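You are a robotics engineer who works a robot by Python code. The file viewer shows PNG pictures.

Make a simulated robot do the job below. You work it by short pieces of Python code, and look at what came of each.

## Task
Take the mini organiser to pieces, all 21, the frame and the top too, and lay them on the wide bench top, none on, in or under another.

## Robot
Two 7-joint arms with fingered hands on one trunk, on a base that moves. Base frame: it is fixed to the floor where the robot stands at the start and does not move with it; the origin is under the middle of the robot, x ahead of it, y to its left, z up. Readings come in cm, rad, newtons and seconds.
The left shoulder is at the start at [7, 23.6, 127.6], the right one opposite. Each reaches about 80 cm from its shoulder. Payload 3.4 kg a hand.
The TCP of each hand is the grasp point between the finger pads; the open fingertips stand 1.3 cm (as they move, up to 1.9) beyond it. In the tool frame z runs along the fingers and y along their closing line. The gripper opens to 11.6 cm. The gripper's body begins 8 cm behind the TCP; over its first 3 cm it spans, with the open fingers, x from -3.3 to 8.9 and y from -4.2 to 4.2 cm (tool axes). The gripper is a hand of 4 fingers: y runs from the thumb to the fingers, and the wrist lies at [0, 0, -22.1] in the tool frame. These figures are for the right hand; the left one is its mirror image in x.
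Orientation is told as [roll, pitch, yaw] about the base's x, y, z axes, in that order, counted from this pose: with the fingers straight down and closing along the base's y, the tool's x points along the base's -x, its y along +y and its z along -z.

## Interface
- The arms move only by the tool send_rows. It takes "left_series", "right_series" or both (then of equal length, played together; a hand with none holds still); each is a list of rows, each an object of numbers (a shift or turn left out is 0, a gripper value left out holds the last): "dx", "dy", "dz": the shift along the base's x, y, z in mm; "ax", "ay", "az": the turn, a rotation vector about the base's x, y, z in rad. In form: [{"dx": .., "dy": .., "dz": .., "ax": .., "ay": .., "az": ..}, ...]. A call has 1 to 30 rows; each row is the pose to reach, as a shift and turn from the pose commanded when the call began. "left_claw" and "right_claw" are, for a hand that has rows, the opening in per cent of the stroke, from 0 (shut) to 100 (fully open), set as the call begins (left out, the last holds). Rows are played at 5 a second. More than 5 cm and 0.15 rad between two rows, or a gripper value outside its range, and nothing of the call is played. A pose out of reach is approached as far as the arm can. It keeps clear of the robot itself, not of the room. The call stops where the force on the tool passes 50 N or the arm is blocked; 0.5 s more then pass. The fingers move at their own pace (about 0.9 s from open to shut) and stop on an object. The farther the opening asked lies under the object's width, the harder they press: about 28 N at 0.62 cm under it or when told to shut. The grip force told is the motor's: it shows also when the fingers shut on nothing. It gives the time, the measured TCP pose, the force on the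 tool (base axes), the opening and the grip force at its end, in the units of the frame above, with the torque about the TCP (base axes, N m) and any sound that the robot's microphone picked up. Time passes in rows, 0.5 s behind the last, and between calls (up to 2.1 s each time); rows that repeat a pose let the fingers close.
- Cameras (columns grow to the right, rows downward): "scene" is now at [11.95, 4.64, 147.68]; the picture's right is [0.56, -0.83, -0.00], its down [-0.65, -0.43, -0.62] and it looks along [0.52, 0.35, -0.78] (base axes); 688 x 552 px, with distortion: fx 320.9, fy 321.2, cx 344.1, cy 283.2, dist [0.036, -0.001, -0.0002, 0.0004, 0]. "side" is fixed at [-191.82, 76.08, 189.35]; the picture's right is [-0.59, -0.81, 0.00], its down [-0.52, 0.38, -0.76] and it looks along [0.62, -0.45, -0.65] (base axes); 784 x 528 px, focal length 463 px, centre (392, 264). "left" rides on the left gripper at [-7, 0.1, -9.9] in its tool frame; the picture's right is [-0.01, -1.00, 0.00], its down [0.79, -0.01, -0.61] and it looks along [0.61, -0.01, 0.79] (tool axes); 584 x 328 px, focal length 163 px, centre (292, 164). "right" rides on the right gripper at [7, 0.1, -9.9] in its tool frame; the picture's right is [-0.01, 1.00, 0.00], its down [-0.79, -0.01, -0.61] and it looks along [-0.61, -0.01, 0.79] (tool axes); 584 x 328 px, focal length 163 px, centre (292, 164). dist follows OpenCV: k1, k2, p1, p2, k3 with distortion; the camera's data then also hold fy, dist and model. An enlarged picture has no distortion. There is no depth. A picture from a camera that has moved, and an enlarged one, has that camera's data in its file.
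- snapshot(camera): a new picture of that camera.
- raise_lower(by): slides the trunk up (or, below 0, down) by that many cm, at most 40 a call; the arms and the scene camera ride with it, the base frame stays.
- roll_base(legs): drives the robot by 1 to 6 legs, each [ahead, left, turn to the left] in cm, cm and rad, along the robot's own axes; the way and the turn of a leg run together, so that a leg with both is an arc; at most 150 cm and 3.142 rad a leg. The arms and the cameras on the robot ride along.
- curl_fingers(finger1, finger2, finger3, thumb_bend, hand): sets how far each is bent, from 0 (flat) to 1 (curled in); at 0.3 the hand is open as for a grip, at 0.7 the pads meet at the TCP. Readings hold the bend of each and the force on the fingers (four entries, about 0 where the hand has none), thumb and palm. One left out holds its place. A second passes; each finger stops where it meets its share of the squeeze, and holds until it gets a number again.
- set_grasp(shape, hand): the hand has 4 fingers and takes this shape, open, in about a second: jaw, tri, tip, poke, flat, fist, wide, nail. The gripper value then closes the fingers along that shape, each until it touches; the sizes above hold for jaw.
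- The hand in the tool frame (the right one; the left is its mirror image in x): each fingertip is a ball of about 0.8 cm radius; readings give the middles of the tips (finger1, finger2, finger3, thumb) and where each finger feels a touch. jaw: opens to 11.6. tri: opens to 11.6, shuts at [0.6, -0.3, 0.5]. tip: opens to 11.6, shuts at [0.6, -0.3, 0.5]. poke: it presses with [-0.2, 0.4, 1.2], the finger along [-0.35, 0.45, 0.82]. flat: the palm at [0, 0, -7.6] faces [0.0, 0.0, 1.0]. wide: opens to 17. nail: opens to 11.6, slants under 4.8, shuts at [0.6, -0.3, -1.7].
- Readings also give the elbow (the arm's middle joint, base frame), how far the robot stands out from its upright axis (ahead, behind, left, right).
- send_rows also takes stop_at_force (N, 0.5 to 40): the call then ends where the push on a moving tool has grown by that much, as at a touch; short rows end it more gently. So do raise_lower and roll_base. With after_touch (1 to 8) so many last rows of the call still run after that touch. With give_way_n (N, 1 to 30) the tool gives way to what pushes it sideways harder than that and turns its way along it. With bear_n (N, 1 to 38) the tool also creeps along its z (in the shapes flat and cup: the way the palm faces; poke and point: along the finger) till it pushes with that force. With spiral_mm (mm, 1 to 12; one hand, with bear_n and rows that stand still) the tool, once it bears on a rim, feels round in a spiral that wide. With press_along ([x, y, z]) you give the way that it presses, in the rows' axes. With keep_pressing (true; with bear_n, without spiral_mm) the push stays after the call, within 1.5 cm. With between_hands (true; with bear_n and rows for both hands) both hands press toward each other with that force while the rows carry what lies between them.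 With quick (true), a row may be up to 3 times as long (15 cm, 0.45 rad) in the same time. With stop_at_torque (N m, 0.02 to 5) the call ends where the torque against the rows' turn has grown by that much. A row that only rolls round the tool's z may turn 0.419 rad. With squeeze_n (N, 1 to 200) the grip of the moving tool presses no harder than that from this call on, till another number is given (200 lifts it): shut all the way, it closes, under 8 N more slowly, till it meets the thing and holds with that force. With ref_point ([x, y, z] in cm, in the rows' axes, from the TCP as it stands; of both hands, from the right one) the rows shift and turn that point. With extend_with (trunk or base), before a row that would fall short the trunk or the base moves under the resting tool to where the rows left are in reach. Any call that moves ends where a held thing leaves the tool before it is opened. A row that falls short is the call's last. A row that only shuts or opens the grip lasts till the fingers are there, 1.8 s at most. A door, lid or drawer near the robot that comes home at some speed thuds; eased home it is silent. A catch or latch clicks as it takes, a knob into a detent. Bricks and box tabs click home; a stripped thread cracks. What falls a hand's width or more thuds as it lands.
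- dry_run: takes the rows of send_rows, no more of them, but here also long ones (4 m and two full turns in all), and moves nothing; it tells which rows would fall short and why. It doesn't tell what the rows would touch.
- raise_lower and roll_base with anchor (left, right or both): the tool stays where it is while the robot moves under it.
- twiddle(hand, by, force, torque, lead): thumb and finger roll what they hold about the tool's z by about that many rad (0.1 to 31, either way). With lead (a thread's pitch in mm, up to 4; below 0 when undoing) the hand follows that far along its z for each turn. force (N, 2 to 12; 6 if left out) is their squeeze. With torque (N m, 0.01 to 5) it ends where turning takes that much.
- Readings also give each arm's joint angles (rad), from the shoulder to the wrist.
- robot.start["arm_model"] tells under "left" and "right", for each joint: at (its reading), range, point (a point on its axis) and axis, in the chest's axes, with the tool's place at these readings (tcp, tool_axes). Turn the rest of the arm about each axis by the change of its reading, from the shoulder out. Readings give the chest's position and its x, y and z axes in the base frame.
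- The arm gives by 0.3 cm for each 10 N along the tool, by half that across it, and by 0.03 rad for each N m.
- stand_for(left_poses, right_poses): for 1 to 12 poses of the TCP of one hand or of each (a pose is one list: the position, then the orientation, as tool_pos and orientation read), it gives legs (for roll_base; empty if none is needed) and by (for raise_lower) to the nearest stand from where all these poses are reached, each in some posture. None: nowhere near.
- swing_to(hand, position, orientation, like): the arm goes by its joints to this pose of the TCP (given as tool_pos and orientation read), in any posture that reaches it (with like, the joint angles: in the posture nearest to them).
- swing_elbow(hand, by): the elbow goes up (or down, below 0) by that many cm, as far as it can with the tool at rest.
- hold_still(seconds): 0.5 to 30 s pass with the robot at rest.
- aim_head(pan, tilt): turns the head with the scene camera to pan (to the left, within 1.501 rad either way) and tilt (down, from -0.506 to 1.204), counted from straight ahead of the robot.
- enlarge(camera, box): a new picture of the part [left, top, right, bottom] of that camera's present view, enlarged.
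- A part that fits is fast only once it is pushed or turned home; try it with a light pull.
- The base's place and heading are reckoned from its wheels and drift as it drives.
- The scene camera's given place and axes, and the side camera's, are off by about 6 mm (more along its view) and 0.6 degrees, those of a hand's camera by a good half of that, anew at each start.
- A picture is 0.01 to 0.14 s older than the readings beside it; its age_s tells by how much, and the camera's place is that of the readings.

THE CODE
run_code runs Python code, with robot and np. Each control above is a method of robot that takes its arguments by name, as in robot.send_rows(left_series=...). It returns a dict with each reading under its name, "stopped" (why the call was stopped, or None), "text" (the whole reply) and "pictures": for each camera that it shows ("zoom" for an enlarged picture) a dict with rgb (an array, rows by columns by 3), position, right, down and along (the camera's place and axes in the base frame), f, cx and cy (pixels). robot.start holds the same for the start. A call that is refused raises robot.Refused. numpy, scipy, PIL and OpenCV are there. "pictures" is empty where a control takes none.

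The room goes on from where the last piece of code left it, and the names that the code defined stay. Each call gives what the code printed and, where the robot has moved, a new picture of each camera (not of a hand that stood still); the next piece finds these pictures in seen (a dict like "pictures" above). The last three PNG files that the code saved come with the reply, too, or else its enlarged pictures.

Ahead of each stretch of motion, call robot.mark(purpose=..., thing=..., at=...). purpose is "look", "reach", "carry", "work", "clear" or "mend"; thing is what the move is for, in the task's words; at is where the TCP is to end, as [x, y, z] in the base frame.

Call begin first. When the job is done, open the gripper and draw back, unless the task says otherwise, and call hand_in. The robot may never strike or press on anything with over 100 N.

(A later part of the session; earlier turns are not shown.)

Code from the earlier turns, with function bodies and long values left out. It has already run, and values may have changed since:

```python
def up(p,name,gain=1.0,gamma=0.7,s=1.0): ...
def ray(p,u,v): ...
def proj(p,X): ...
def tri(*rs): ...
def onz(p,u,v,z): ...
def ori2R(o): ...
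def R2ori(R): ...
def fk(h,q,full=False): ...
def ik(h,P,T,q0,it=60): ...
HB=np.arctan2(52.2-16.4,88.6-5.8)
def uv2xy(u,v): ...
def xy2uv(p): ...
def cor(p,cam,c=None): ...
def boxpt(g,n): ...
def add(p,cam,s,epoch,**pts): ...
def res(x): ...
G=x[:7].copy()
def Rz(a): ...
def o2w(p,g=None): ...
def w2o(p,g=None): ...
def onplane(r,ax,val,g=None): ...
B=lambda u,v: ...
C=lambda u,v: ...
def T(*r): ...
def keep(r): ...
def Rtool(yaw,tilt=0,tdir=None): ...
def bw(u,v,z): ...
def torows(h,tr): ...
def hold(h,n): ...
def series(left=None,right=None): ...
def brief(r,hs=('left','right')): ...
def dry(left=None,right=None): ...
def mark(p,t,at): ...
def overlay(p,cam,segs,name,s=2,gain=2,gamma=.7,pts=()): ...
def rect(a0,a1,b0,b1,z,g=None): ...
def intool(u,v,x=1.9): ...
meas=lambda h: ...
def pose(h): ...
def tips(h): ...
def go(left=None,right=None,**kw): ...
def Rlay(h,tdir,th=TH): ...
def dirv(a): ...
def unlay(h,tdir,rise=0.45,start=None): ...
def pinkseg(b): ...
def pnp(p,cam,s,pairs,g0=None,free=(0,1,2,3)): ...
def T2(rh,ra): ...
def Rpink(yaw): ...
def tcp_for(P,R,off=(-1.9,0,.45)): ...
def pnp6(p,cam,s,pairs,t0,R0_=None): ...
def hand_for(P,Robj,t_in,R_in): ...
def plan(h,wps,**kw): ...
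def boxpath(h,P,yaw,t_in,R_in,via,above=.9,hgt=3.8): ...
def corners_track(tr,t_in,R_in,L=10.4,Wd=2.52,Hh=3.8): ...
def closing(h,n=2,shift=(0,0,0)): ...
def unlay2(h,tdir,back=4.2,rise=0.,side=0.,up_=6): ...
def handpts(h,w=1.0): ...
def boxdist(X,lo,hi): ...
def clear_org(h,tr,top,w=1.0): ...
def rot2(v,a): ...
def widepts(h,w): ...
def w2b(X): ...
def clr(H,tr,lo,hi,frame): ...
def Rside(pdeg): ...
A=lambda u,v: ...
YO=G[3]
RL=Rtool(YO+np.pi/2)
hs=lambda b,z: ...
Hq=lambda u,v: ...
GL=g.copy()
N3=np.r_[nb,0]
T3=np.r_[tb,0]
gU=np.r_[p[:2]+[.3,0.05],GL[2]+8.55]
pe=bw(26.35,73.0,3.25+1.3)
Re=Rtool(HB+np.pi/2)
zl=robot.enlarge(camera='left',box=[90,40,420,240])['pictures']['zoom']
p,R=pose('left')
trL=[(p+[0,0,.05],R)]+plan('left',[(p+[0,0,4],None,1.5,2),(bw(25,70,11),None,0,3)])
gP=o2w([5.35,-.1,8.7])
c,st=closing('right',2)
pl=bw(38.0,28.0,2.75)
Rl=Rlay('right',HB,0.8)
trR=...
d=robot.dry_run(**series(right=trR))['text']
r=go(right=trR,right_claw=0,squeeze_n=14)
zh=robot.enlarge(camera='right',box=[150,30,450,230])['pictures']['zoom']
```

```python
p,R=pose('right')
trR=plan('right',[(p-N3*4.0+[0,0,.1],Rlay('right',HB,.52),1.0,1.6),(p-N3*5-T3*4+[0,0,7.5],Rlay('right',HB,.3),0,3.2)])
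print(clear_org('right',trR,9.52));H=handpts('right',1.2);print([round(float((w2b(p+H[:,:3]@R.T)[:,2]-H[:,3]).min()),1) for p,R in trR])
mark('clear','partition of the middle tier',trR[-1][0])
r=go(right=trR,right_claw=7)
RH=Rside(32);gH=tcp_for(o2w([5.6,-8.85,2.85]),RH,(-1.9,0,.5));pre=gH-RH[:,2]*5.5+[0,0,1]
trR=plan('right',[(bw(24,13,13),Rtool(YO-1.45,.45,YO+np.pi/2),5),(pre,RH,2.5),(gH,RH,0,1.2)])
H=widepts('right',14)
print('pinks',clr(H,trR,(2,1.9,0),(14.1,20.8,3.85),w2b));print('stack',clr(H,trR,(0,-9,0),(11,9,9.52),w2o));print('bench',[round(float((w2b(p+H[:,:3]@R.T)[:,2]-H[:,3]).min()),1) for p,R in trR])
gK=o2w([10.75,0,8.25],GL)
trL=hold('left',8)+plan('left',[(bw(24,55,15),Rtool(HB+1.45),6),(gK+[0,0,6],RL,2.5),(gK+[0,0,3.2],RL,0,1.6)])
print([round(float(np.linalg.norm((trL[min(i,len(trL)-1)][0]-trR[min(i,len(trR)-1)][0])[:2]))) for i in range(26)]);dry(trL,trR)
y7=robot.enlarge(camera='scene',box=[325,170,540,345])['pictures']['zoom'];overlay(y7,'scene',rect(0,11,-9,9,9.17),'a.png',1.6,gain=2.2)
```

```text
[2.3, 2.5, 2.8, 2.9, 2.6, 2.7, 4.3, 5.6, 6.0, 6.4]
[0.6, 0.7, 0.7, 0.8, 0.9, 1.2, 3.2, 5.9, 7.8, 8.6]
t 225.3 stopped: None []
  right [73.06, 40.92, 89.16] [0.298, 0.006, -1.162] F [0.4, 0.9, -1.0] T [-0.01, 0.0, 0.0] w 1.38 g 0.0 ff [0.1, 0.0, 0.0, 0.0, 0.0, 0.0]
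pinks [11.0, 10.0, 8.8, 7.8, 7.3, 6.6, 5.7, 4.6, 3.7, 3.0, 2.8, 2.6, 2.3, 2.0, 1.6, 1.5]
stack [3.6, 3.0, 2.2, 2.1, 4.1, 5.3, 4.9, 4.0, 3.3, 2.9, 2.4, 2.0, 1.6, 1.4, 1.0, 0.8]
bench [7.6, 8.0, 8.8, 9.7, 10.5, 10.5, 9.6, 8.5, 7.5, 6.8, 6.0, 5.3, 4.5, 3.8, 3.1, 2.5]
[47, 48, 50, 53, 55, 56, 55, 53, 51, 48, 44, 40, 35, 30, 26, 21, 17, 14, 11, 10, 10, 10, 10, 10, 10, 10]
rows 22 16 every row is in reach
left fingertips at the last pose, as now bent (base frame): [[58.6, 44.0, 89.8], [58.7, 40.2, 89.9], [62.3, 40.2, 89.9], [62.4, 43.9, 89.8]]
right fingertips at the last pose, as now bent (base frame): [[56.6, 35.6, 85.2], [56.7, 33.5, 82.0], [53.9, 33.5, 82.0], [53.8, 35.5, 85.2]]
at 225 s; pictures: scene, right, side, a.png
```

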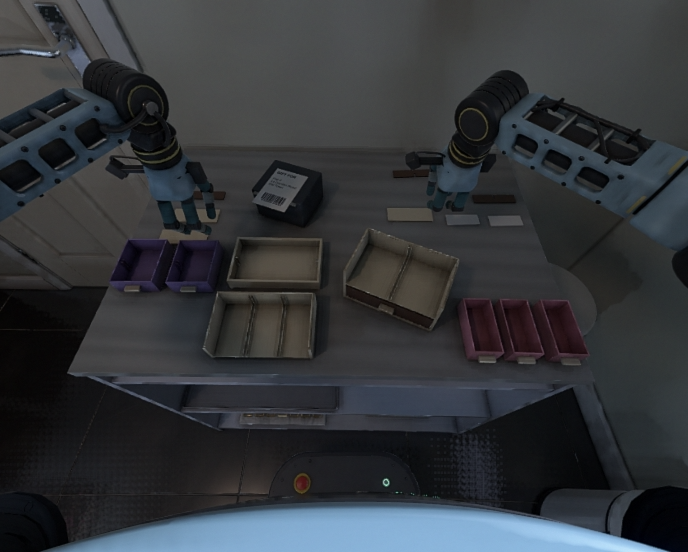

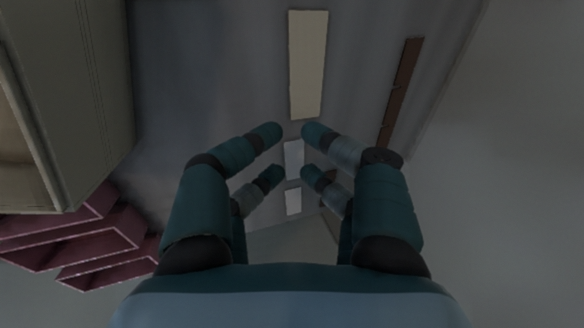

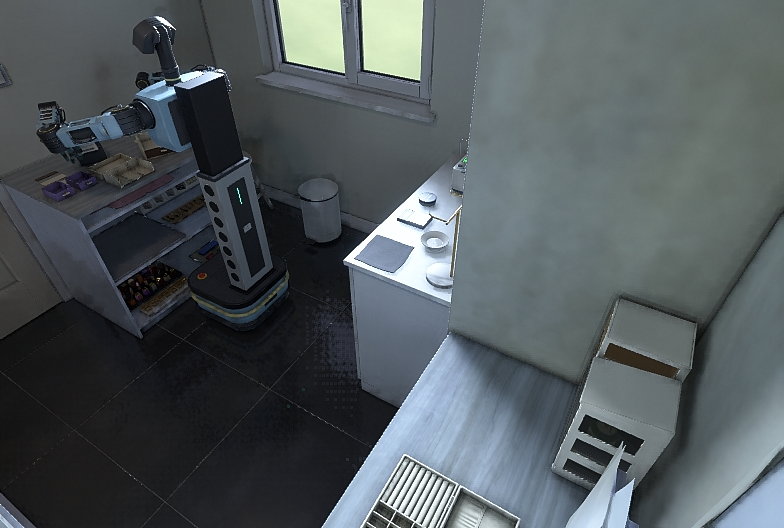

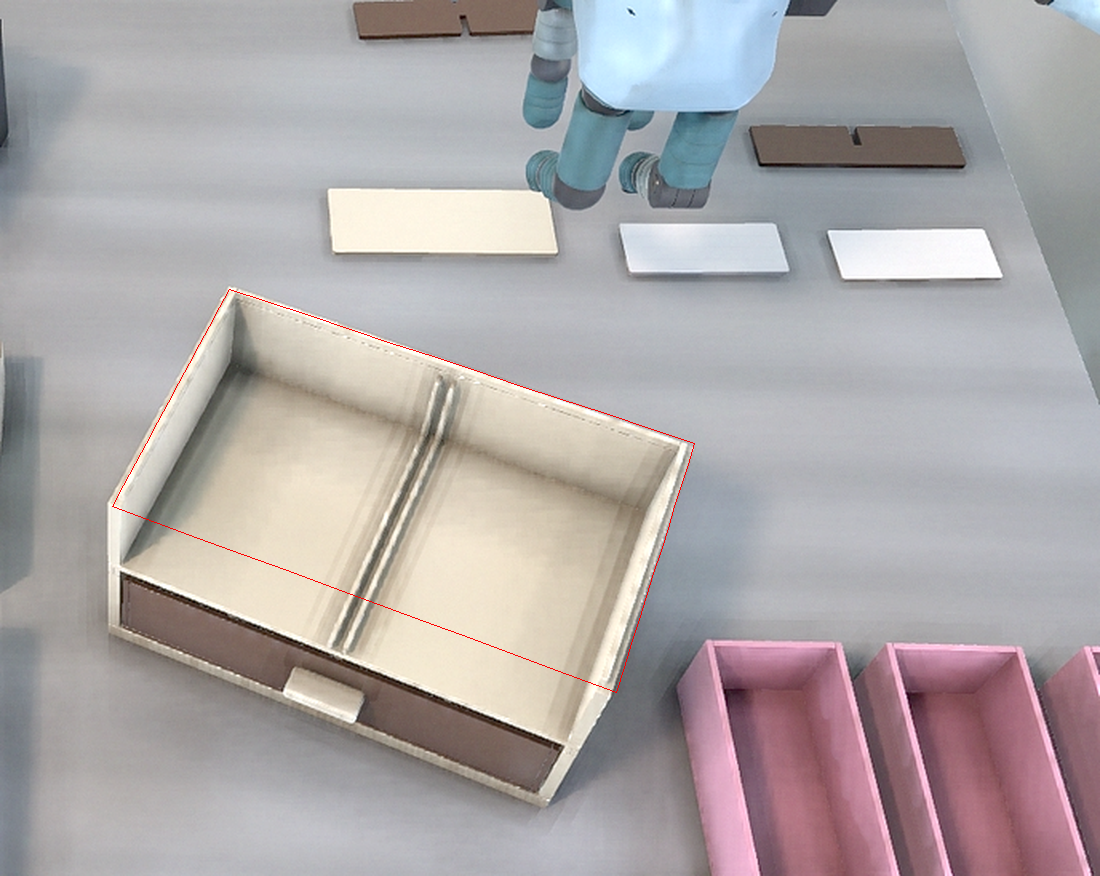

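```python
mark('reach','middle and bottom tier of the frame',gH)
r=go(trL,trR,right_claw=86,left_claw=13);print(w2o(tips('right')),w2o(tips('left'),GL))
zh=robot.enlarge(camera='right',box=[110,60,480,260])['pictures']['zoom'];overlay(zh,'right',rect(0,11,-9,9,9.17)+rect(0,11,-9,9,4.5)+rect(0,11,-9,9,0),'a.png',2,pts=tips('right'))
zl=robot.enlarge(camera='left',box=[150,30,430,230])['pictures']['zoom'];overlay(zl,'left',rect(0,11,-9,9,9.17,GL),'b.png',1.8,pts=tips('left'))
```

```text
t 231.0 stopped: None []
  left [60.4, 42.08, 90.5] [0.002, -0.005, 1.583] F [-0.3, 0.0, -0.6] T [0.03, -0.02, -0.02] w 2.19 g 0.1 ff [0.1, 0.0, 0.1, 0.0, 0.1, 0.1]
  right [55.3, 34.14, 83.81] [0.0, 1.012, -1.56] F [-0.1, -0.7, -0.3] T [-0.01, -0.01, -0.02] w 14.67 g 0.0 ff [0.1, 0.0, 0.2, 0.0, 0.0, 0.1]
[[13.67 -7.72  6.64]
 [13.72 -9.82  3.41]
 [-2.52 -9.7   3.32]
 [-2.43 -7.67  6.64]] [[ 8.72  1.88 11.21]
 [ 8.89 -1.97 11.16]
 [12.54 -1.97 11.21]
 [12.52  1.71 11.09]]
at 231 s; pictures: scene, right, left, side, a.png, b.png
```

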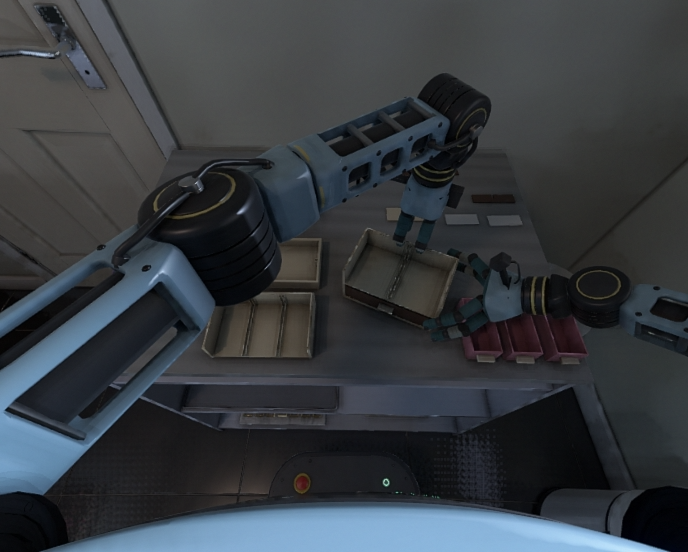

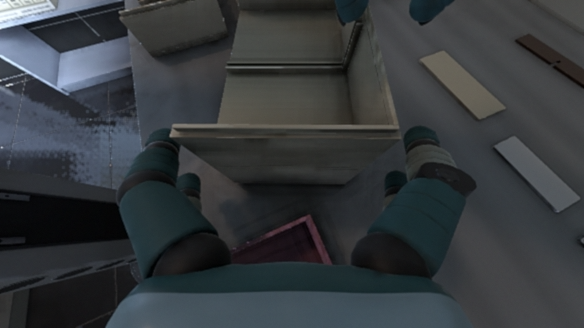

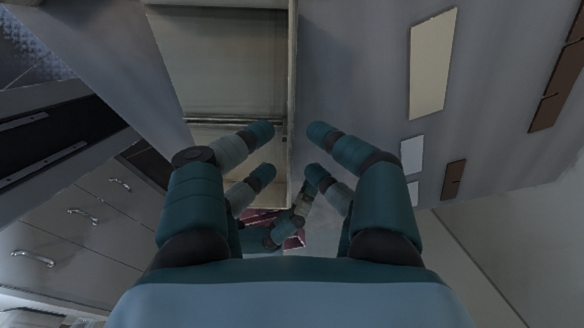

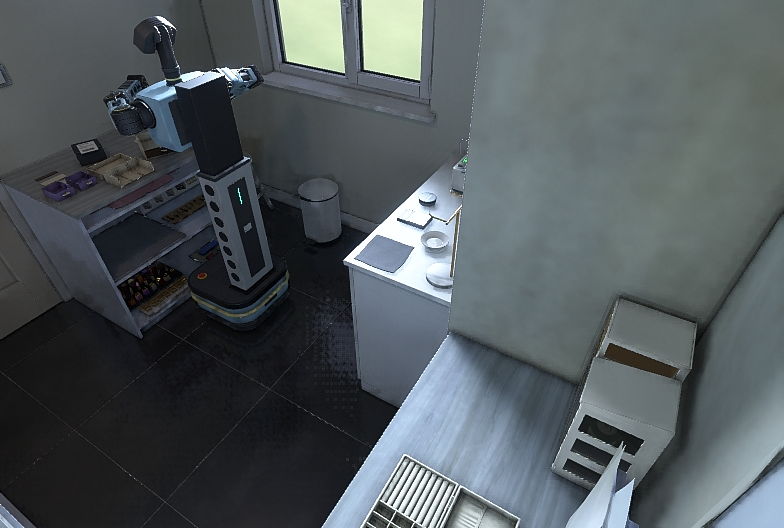

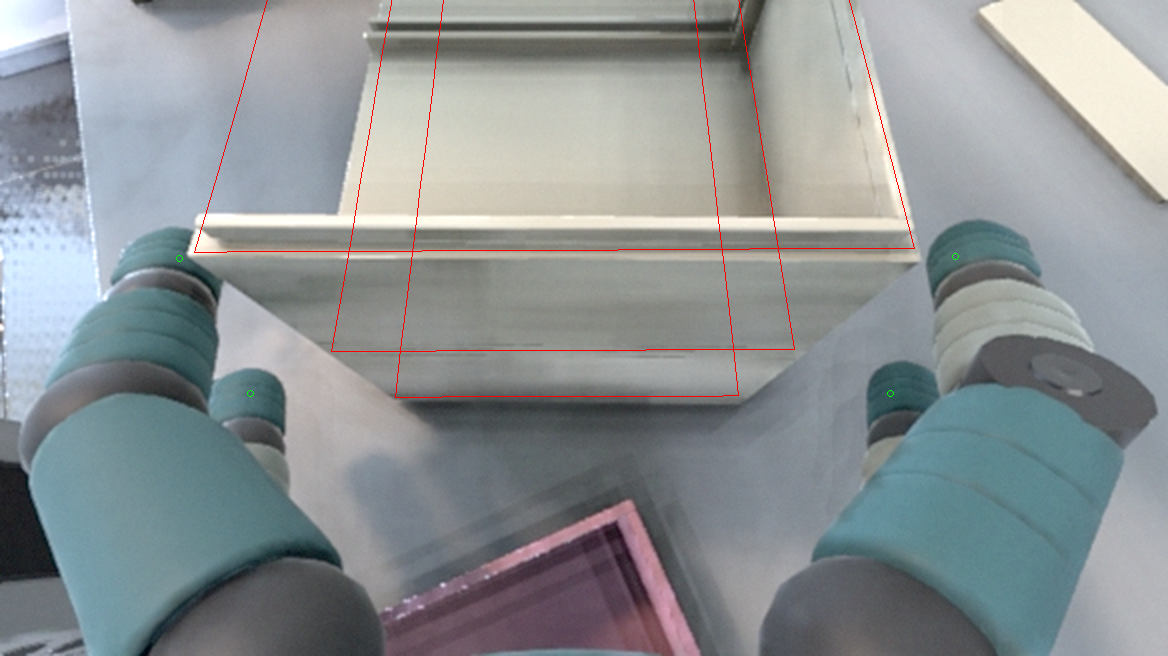

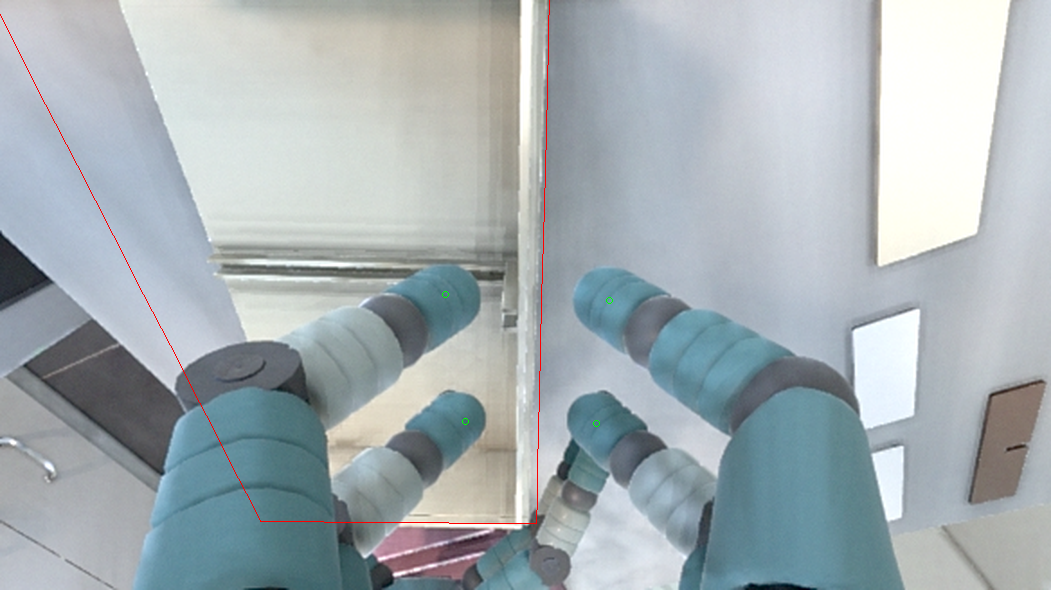

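```python
p,R=pose('right');gK=np.r_[pose('left')[0][:2],GL[2]+8.25]
r=go(plan('left',[(gK,RL,0,1.2)]),plan('right',[(p+[-.2,0.05,0],None,0,.3)]),squeeze_n=22)
assert r['stopped'] is None and np.linalg.norm(r['left_force'])<3
mark('work','bottom tier of the frame',pose('right')[0])
r=keep(robot.curl_fingers(finger2=0.45,finger3=0.45,hand='right'));brief(r);print(r['right_bend'],w2o(tips('right')));pm,Rm=meas('right')
print([None if x is None else w2o(pm+Rm@np.array(x)) for x in r.get('right_touch',[])])
```

```text
t 232.4 stopped: None []
  left [60.4, 42.23, 87.21] [0.003, 0.003, 1.583] F [-0.1, 0.3, 0.7] T [0.0, 0.01, -0.04] w 2.19 g 0.0 ff [0.1, 0.0, 0.0, 0.0, 0.0, 0.0]
  right [55.23, 34.18, 83.77] [0.0, 1.012, -1.56] F [0.3, 0.6, 0.8] T [0.01, 0.01, -0.01] w 14.67 g 0.0 ff [0.0, 0.0, 0.1, 0.1, 0.0, 0.0]
t 233.6 stopped: None []
  left [60.38, 42.24, 87.22] [0.003, 0.003, 1.583] F [-0.8, 0.6, 0.0] T [-0.02, 0.02, 0.03] w 2.19 g 0.1 ff [0.0, 0.0, 0.0, 0.1, 0.0, 0.0]
  right [55.18, 34.18, 83.77] [-0.002, 1.012, -1.56] F [-0.6, -0.6, -0.1] T [0.0, 0.01, 0.0] w 14.72 g 5.1 ff [0.0, 4.2, 5.7, 0.0, 0.0, 0.0]
[0.13, 0.33, 0.34, 0.31] [[13.55 -7.67  6.6 ]
 [11.57 -8.89  2.9 ]
 [-0.5  -8.96  2.94]
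 [-2.55 -7.64  6.61]]
[None, array([11.08, -9.15,  3.11]), array([ 0.1 , -9.03,  3.08]), None]
at 234 s; pictures: scene, left, side
```

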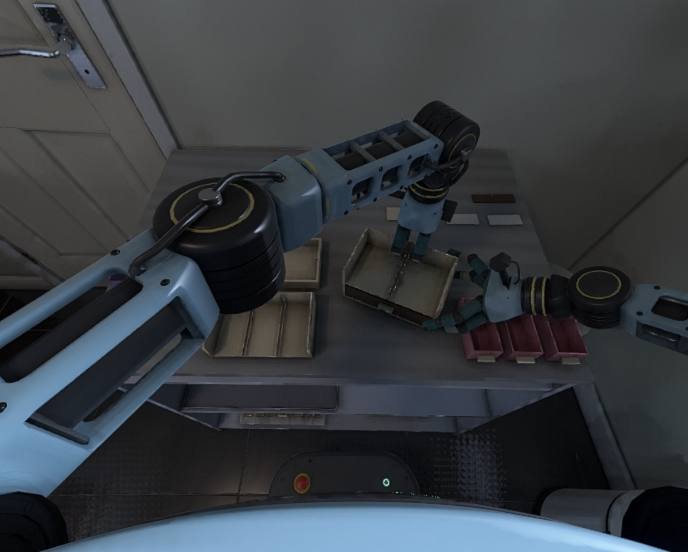

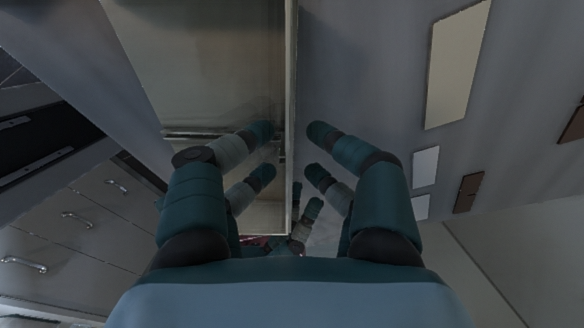

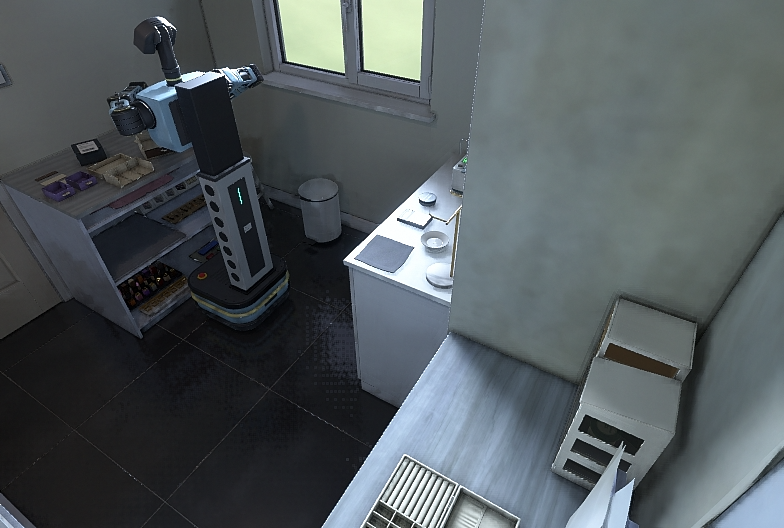

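```python
mark('work','middle tier of the frame',pose('left')[0]+[0,0,2.2])
r=go(hold('left',2),hold('right',2),left_claw=0,squeeze_n=60);print(r['right_bend'],r['right_fingertips'],r['left_fingertips'])
```

```text
t 235.6 stopped: None []
  left [60.43, 41.98, 87.15] [0.005, 0.004, 1.581] F [0.5, 0.7, -0.3] T [0.02, -0.01, -0.07] w 0.16 g 28.0 ff [25.8, 25.4, 24.1, 0.1, 27.5, 0.0]
  right [55.22, 34.18, 83.78] [-0.004, 1.012, -1.559] F [-1.3, -0.3, -1.5] T [0.01, 0.02, 0.09] w 14.72 g 5.4 ff [0.1, 4.9, 5.8, 0.0, 0.0, 0.0]
[0.13, 0.33, 0.33, 0.31] [[1.91, 8.02, -0.5], [-1.87, 6.04, 0.43], [-1.87, -6.03, 0.37], [1.94, -8.08, -0.45]] [[-1.91, 0.74, 0.41], [1.94, 0.78, 0.46], [1.88, -0.6, 0.38], [-1.84, -0.71, 0.36]]
at 236 s; pictures: scene, left, side
```

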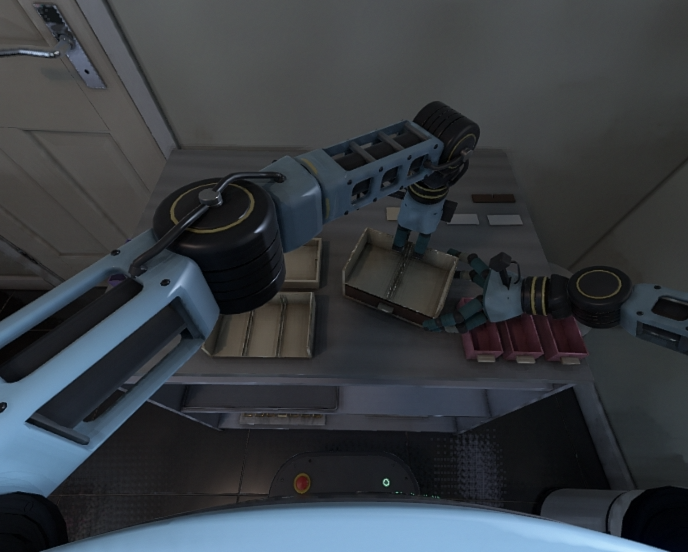

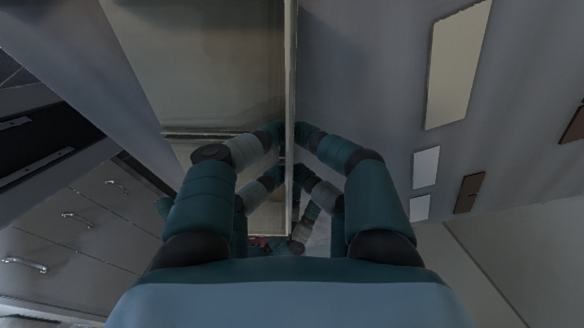

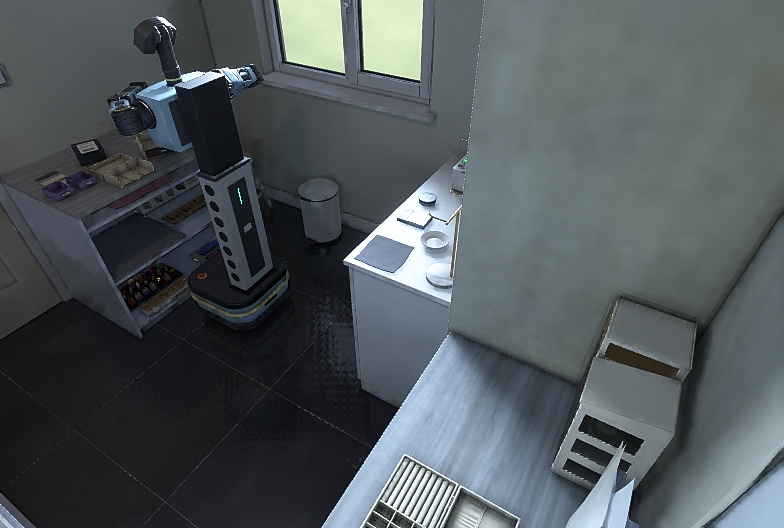

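```python
r=keep(robot.curl_fingers(finger2=0.5,finger3=0.5,hand='right'));brief(r);print(r['right_bend'])
ff=r['right_finger forces']
if min(ff[1],ff[2])>4:
    p,R=pose('left')
    r=go(plan('left',[(p+[0,0,1.6],None,0,.4)]),stop_at_force=22);brief(r,['right'])
zz=robot.enlarge(camera='scene',box=[325,195,490,355])['pictures']['zoom'];overlay(zz,'scene',rect(0,11,-9,9,0),'a.png',1.6)
zh=robot.enlarge(camera='right',box=[110,60,480,260])['pictures']['zoom'];up(zh,'b.png',2,.7,1.5)
```

```text
t 236.5 stopped: None []
  left [60.42, 41.98, 87.14] [0.0, 0.0, 1.581] F [1.3, -0.4, -0.2] T [-0.04, 0.04, -0.05] w 0.16 g 27.9 ff [25.6, 25.5, 24.9, 0.1, 27.5, 0.1]
  right [55.24, 34.22, 83.75] [-0.003, 1.012, -1.557] F [0.1, 0.6, -0.7] T [-0.02, -0.02, 0.0] w 14.72 g 4.9 ff [0.0, 4.7, 4.9, 0.0, 0.1, 0.1]
[0.13, 0.34, 0.33, 0.31]
t 238.3 stopped: None ['heard: pop']
  left [60.45, 42.3, 88.63] [0.003, 0.001, 1.581] F [0.8, 0.9, -1.5] T [-0.04, -0.05, -0.01] w 0.16 g 28.4 ff [26.7, 25.5, 25.9, 0.0, 26.4, 0.0]
t 238.3 stopped: None ['heard: pop']
  right [55.25, 34.19, 83.74] [-0.006, 1.012, -1.563] F [0.0, 0.6, 0.6] T [0.01, 0.04, -0.05] w 14.72 g 4.8 ff [0.1, 4.9, 4.8, 0.1, 0.0, 0.1]
at 238 s; pictures: scene, left, side, a.png, b.png
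```

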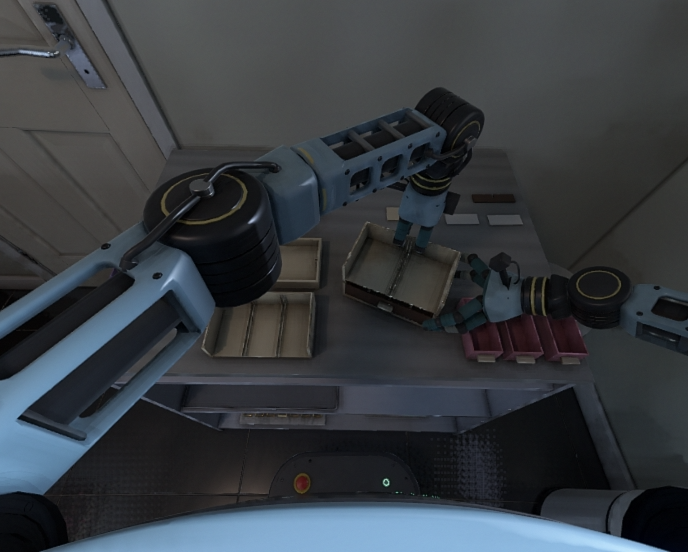

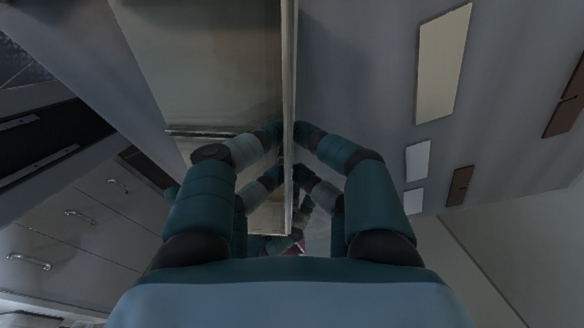

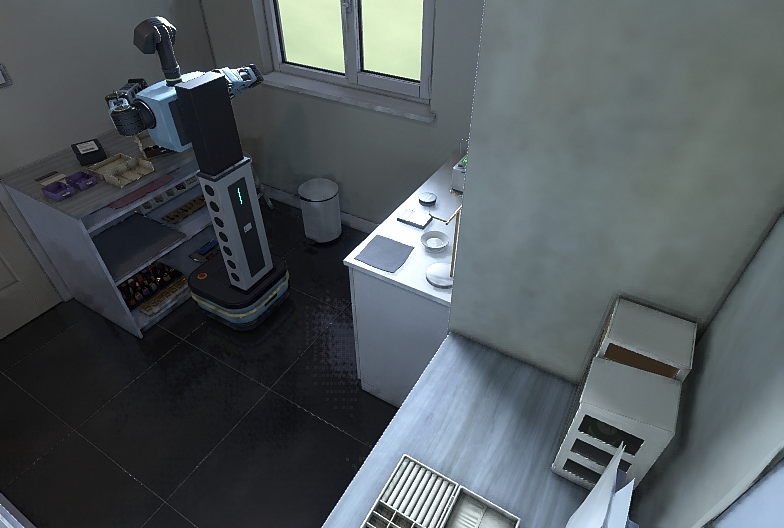

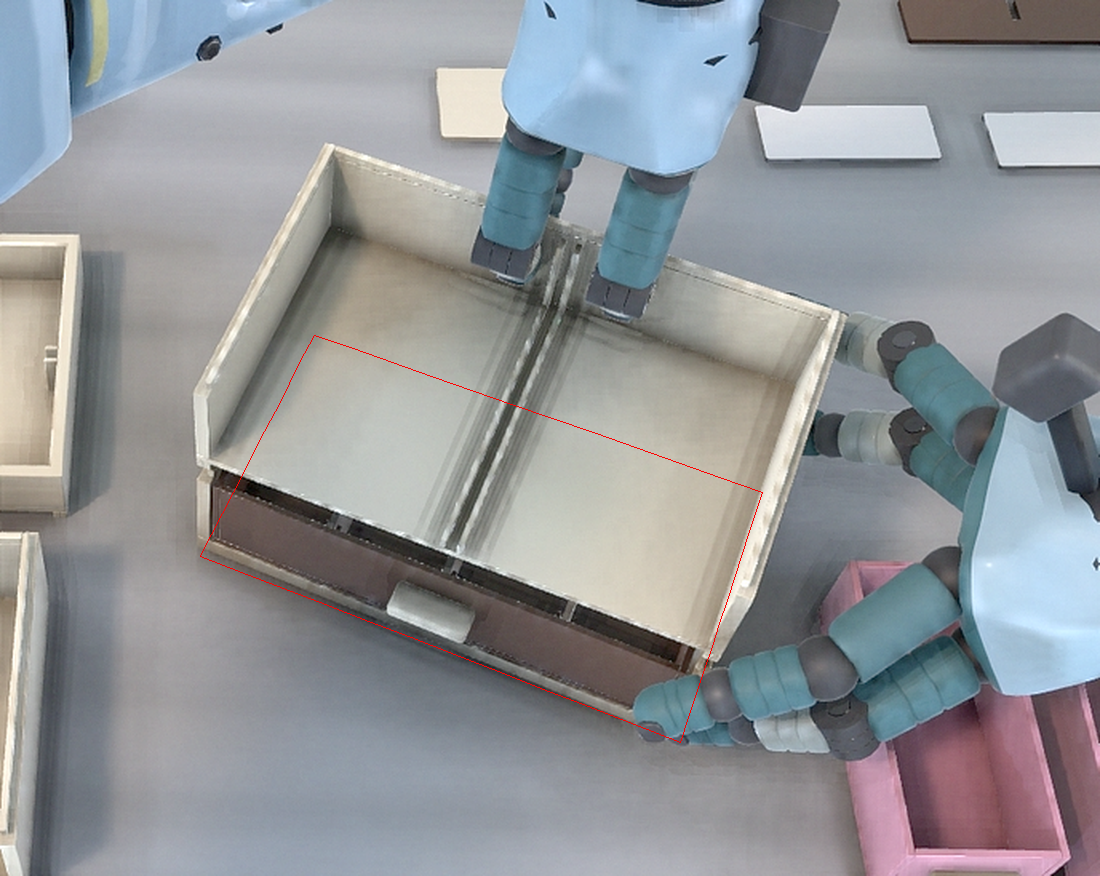

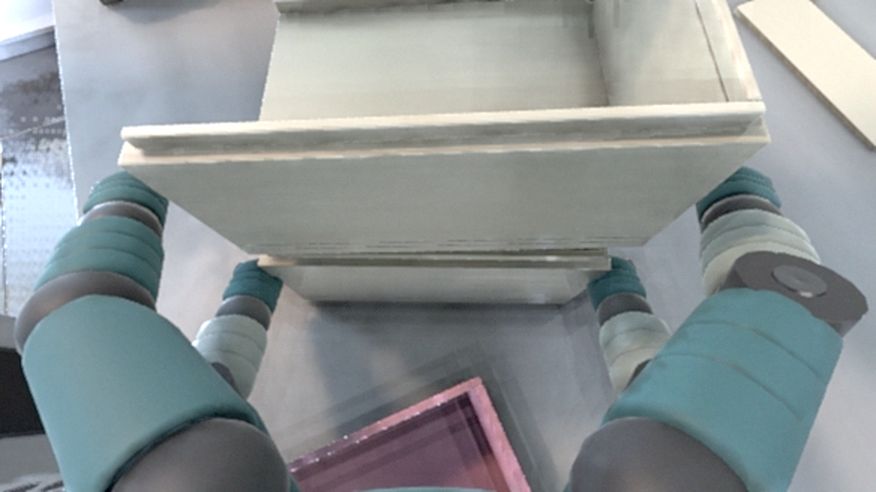

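```python
t,Rd=pnp6(zz,'scene',1.6,[((329,144),(10.75,8.75,5.02)),((847,316),(11,-9,4.67)),((194,395),(0,9,4.67)),((753,598),(0,-9,4.67)),((199,463),(0,9,0))],G[:3]+[0,0,6])
pm,Rm=meas('left');t_in=(t-pm)@Rm;R_in=Rm.T@Rd;print(t_in)
pe,Re=hand_for(bw(2.1,78.4,.7),Rz(HB),t_in,R_in)
pv,Rv_=hand_for(bw(2.6,78.2,9.5),Rz(HB),t_in,R_in)
p,R=pose('left')
trL=plan('left',[(p+[0,.5,3.3],None,1.2,1.6),(pv,Rv_,2.5),(pe+[0,0,4],Re,1.5),(pe,Re,0,1.4)],vmax=3.9,acc=1.1)
for p,R in trL:
    c=np.array([[a,b,0] for a in(0,11) for b in(-9,9)])@(R@R_in).T+p+R@t_in;b=w2b(c);print((round(b[:,1].min(),1),round(b[:,2].min(),1),round(b[:,0].max(),1)),end=' ')
d=robot.dry_run(**series(trL))['text'];print(len(trL),d)
assert 'every row' in d
mark('carry','middle tier of the frame',pe-[0,0,.7])
r=go(trL)
if r['stopped'] is None: r=go(plan('left',[(pe-[0,0,1.3],Re,0,.3)]),stop_at_force=3)
y8=robot.enlarge(camera='scene',box=[325,225,480,345])['pictures']['zoom'];up(y8,'a.png',2.5,.65,1.8)
zl=robot.enlarge(camera='left',box=[90,20,480,240])['pictures']['zoom'];up(zl,'b.png',1.6,.7,1.6)
```

```text
pose [49.89 42.6  84.51] rpy [ 0.01 -0.06  0.01] res [ 1.6 -0.6 -1.1 -1.7  0.7 -1.8 -0.4  1.3 -0.7  2.8]
[-0.41 10.54  4.15]
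(22.1, 6.4, 26.1) (22.4, 8.0, 26.2) (23.6, 8.9, 25.9) (26.1, 8.9, 25.2) (29.6, 8.9, 24.3) (33.2, 9.0, 23.3) (36.9, 9.1, 22.3) (40.5, 9.1, 21.4) (44.1, 9.2, 20.4) (47.8, 9.2, 19.4) (51.5, 9.3, 18.4) (55.1, 9.3, 17.4) (58.8, 9.4, 16.4) (62.5, 9.4, 15.4) (66.3, 9.5, 14.4) (69.1, 8.1, 13.5) (69.4, 5.7, 13.2) (69.4, 4.2, 13.1) (69.4, 2.8, 13.1) (69.4, 1.4, 13.1) (69.4, 0.7, 13.1) 21 every row is in reach
left fingertips at the last pose, as now bent (base frame): [[31.6, 83.9, 82.8], [33.1, 80.4, 82.8], [34.4, 81.0, 82.8], [33.0, 84.5, 82.8]]
t 243.6 stopped: None []
  left [33.21, 82.44, 83.25] [0.063, 0.001, 1.978] F [-0.4, 0.5, -1.5] T [0.04, -0.05, 0.0] w 0.17 g 27.7 ff [25.8, 26.5, 26.7, 0.0, 25.5, 0.0]
  (reset left off by [ 0.13 -0.11  0.52] )
t 245.1 stopped: stopped in row 5 (left hand): the force on the tool changed by as much as was asked; the commanded pose now lies on the row's line, as far along as the tool got []
  left [33.18, 82.42, 82.43] [0.066, 0.002, 1.974] F [-0.3, 0.1, -0.2] T [0.1, 0.04, -0.02] w 0.17 g 27.4 ff [26.0, 27.0, 26.8, 0.0, 25.9, 0.1]
at 245 s; pictures: scene, left, side, a.png, b.png
```

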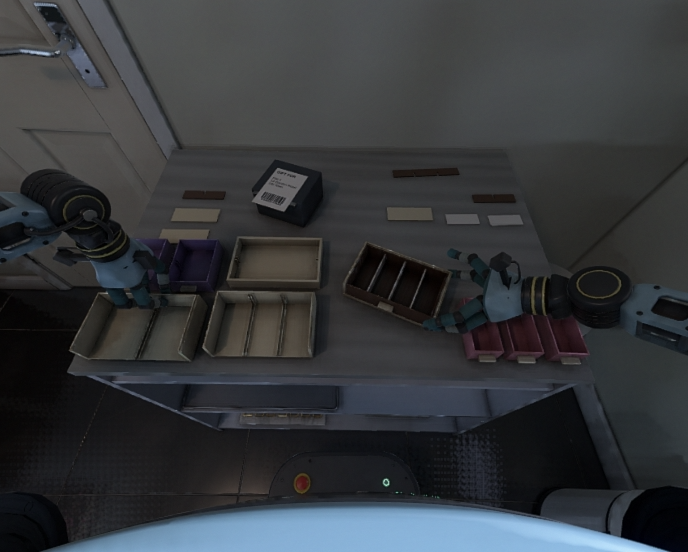

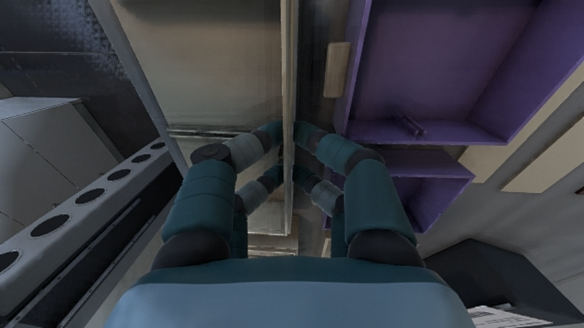

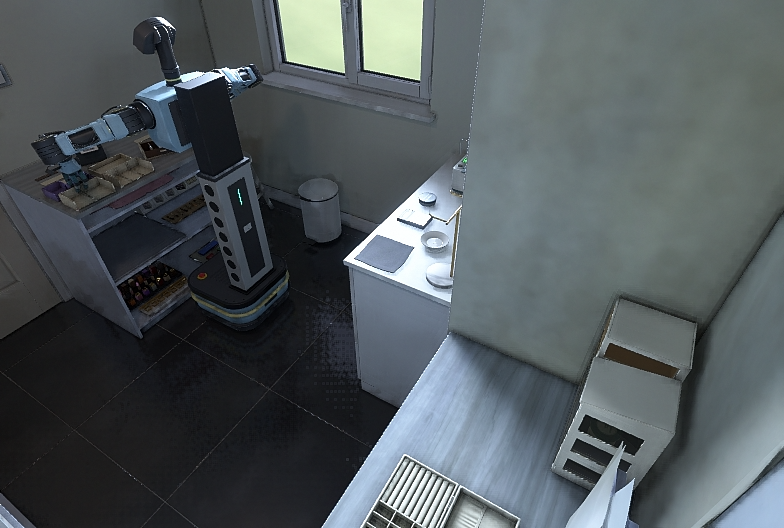

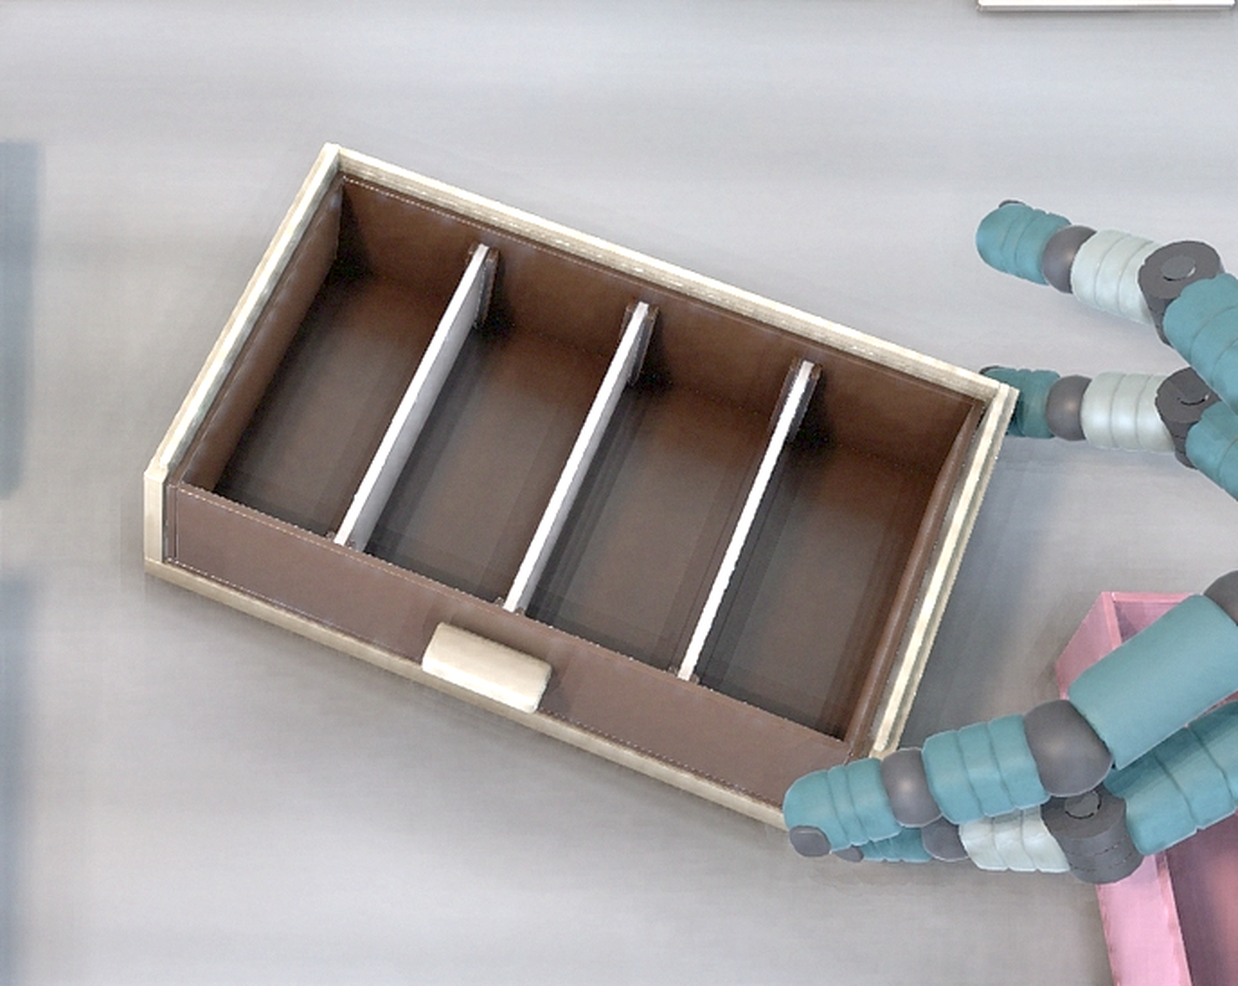

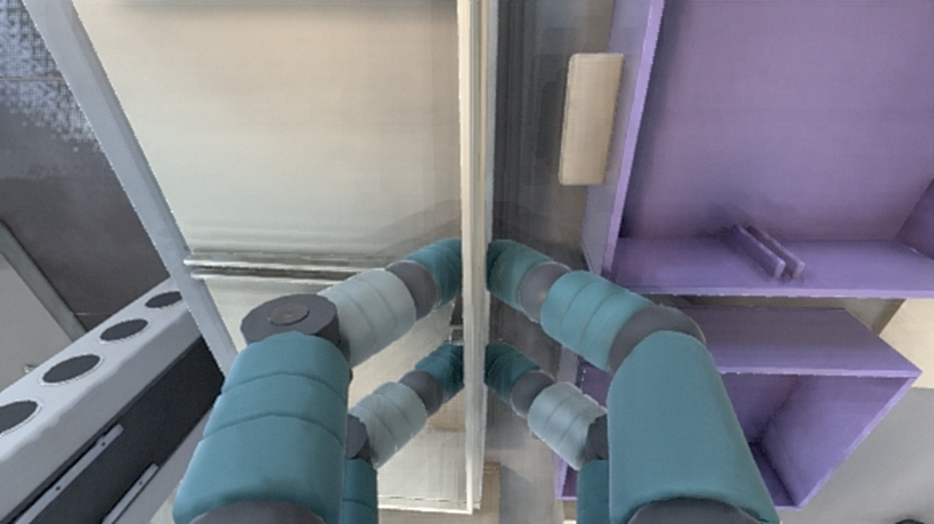

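```python
g=pnp(y8,'scene',1.8,[((331,144),(10.75,8.75,4.85)),((1019,391),(11,-9,4.5)),((144,474),(0,9,4.5)),((146,571),(0,9,0)),((877,745),(.25,-8.62,4.85))],free=(0,1,3));G[:4]=g;YO=G[3]
q=cor(y8,'scene');A=lambda u,v:ray(q,u/1.8,v/1.8)
for n,p in dict(fl=(167,481),fr=(862,748),bl=(342,176),br=(986,402)).items(): print(n,onplane(A(*p),2,4.45))
for n,p in dict(Lb=(484,246),Mb=(642,303),Rb=(807,362)).items(): print(n,onplane(A(*p),0,10.1))
for n,p in dict(Lf=(339,542),Mf=(509,608),Rf=(684,677)).items(): print(n,onplane(A(*p),2,4.0))
print('div bottom',onplane(A(470,326),1,4.05),onplane(A(362,553),1,4.05))
zf=robot.enlarge(camera='scene',box=[370,150,540,240])['pictures']['zoom'];up(zf,'a.png',2.2,.7,1.6)
p,R=pose('right')
trR=[(p+[0,0,.02],R)]+plan('right',[(p-R[:,2]*3.5+[0,0,.5],R,2,2.2),(p-R[:,2]*3.5+[0,0,6.5],Rside(50),0,3)])
p,R=pose('left')
trL=[(p+[0,0,.02],R)]+plan('left',[(p+[0,0,4],None,1.5,2),(bw(10,80,17),None,0,3)])
print(clr(widepts('right',14.5),trR,(2,1.9,0),(14.1,20.8,3.85),w2b),clr(widepts('right',14.5),trR,(0,-9,0),(11,9,4.85),w2o))
d=robot.dry_run(**series(trL,trR))['text'];print(d);assert 'every row' in d
mark('clear','middle and bottom tier of the frame',trR[-1][0])
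r=go(trL,trR,left_claw=9,right_claw=84)
y9=robot.enlarge(camera='scene',box=[325,225,480,345])['pictures']['zoom'];overlay(y9,'scene',rect(0,11,-9,9,4.5)+[o2w([[.4,b,4],[10.1,b,4]]) for b in(-4.15,0,4.15)],'b.png',1.6,gain=2.5)
```

```text
pnp [49.7  42.74 79.05 -0.01] shift [ 0.14  0.35  0.   -0.02] res [ 2.1  2.3 -1.7 -0.2  0.7  0.4 -0.5 -0.7 -0.4 -1. ]
fl [0.08 8.46 4.45]
fr [ 0.25 -8.39  4.45]
bl [10.26  8.27  4.45]
br [10.4  -8.41  4.45]
Lb [10.1   4.29  3.93]
Mb [10.1   0.09  3.93]
Rb [10.1  -4.16  3.94]
Lf [0.51 4.22 4.  ]
Mf [ 0.53 -0.01  4.  ]
Rf [ 0.53 -4.24  4.  ]
div bottom [9.09 4.05 1.89] [1.95 4.05 1.39]
[1.5, 1.6, 2.3, 3.6, 5.0, 6.6, 7.7, 8.1] [1.9, 2.2, 3.1, 4.3, 5.4, 6.7, 7.7, 8.1]
every row is in reach
left fingertips at the last pose, as now bent (base frame): [[28.0, 84.7, 95.6], [29.6, 81.2, 95.6], [30.8, 81.7, 95.7], [29.4, 85.1, 95.5]]
right fingertips at the last pose, as now bent (base frame): [[63.2, 32.3, 93.8], [61.3, 30.0, 90.7], [49.1, 30.1, 90.7], [47.0, 32.4, 93.8]]
t 248.2 stopped: None []
  left [29.84, 83.16, 96.04] [0.061, 0.013, 1.977] F [0.2, 0.5, 0.3] T [-0.02, -0.01, -0.05] w 1.5 g 0.0 ff [0.0, 0.0, 0.0, 0.0, 0.0, 0.0]
  right [55.09, 31.46, 92.2] [-0.003, 0.699, -1.581] F [0.6, 0.4, -0.8] T [-0.02, 0.02, 0.0] w 14.35 g 0.1 ff [0.1, 0.0, 0.0, 0.1, 0.0, 0.0]
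at 248 s; pictures: scene, right, left, side, a.png, b.png
```

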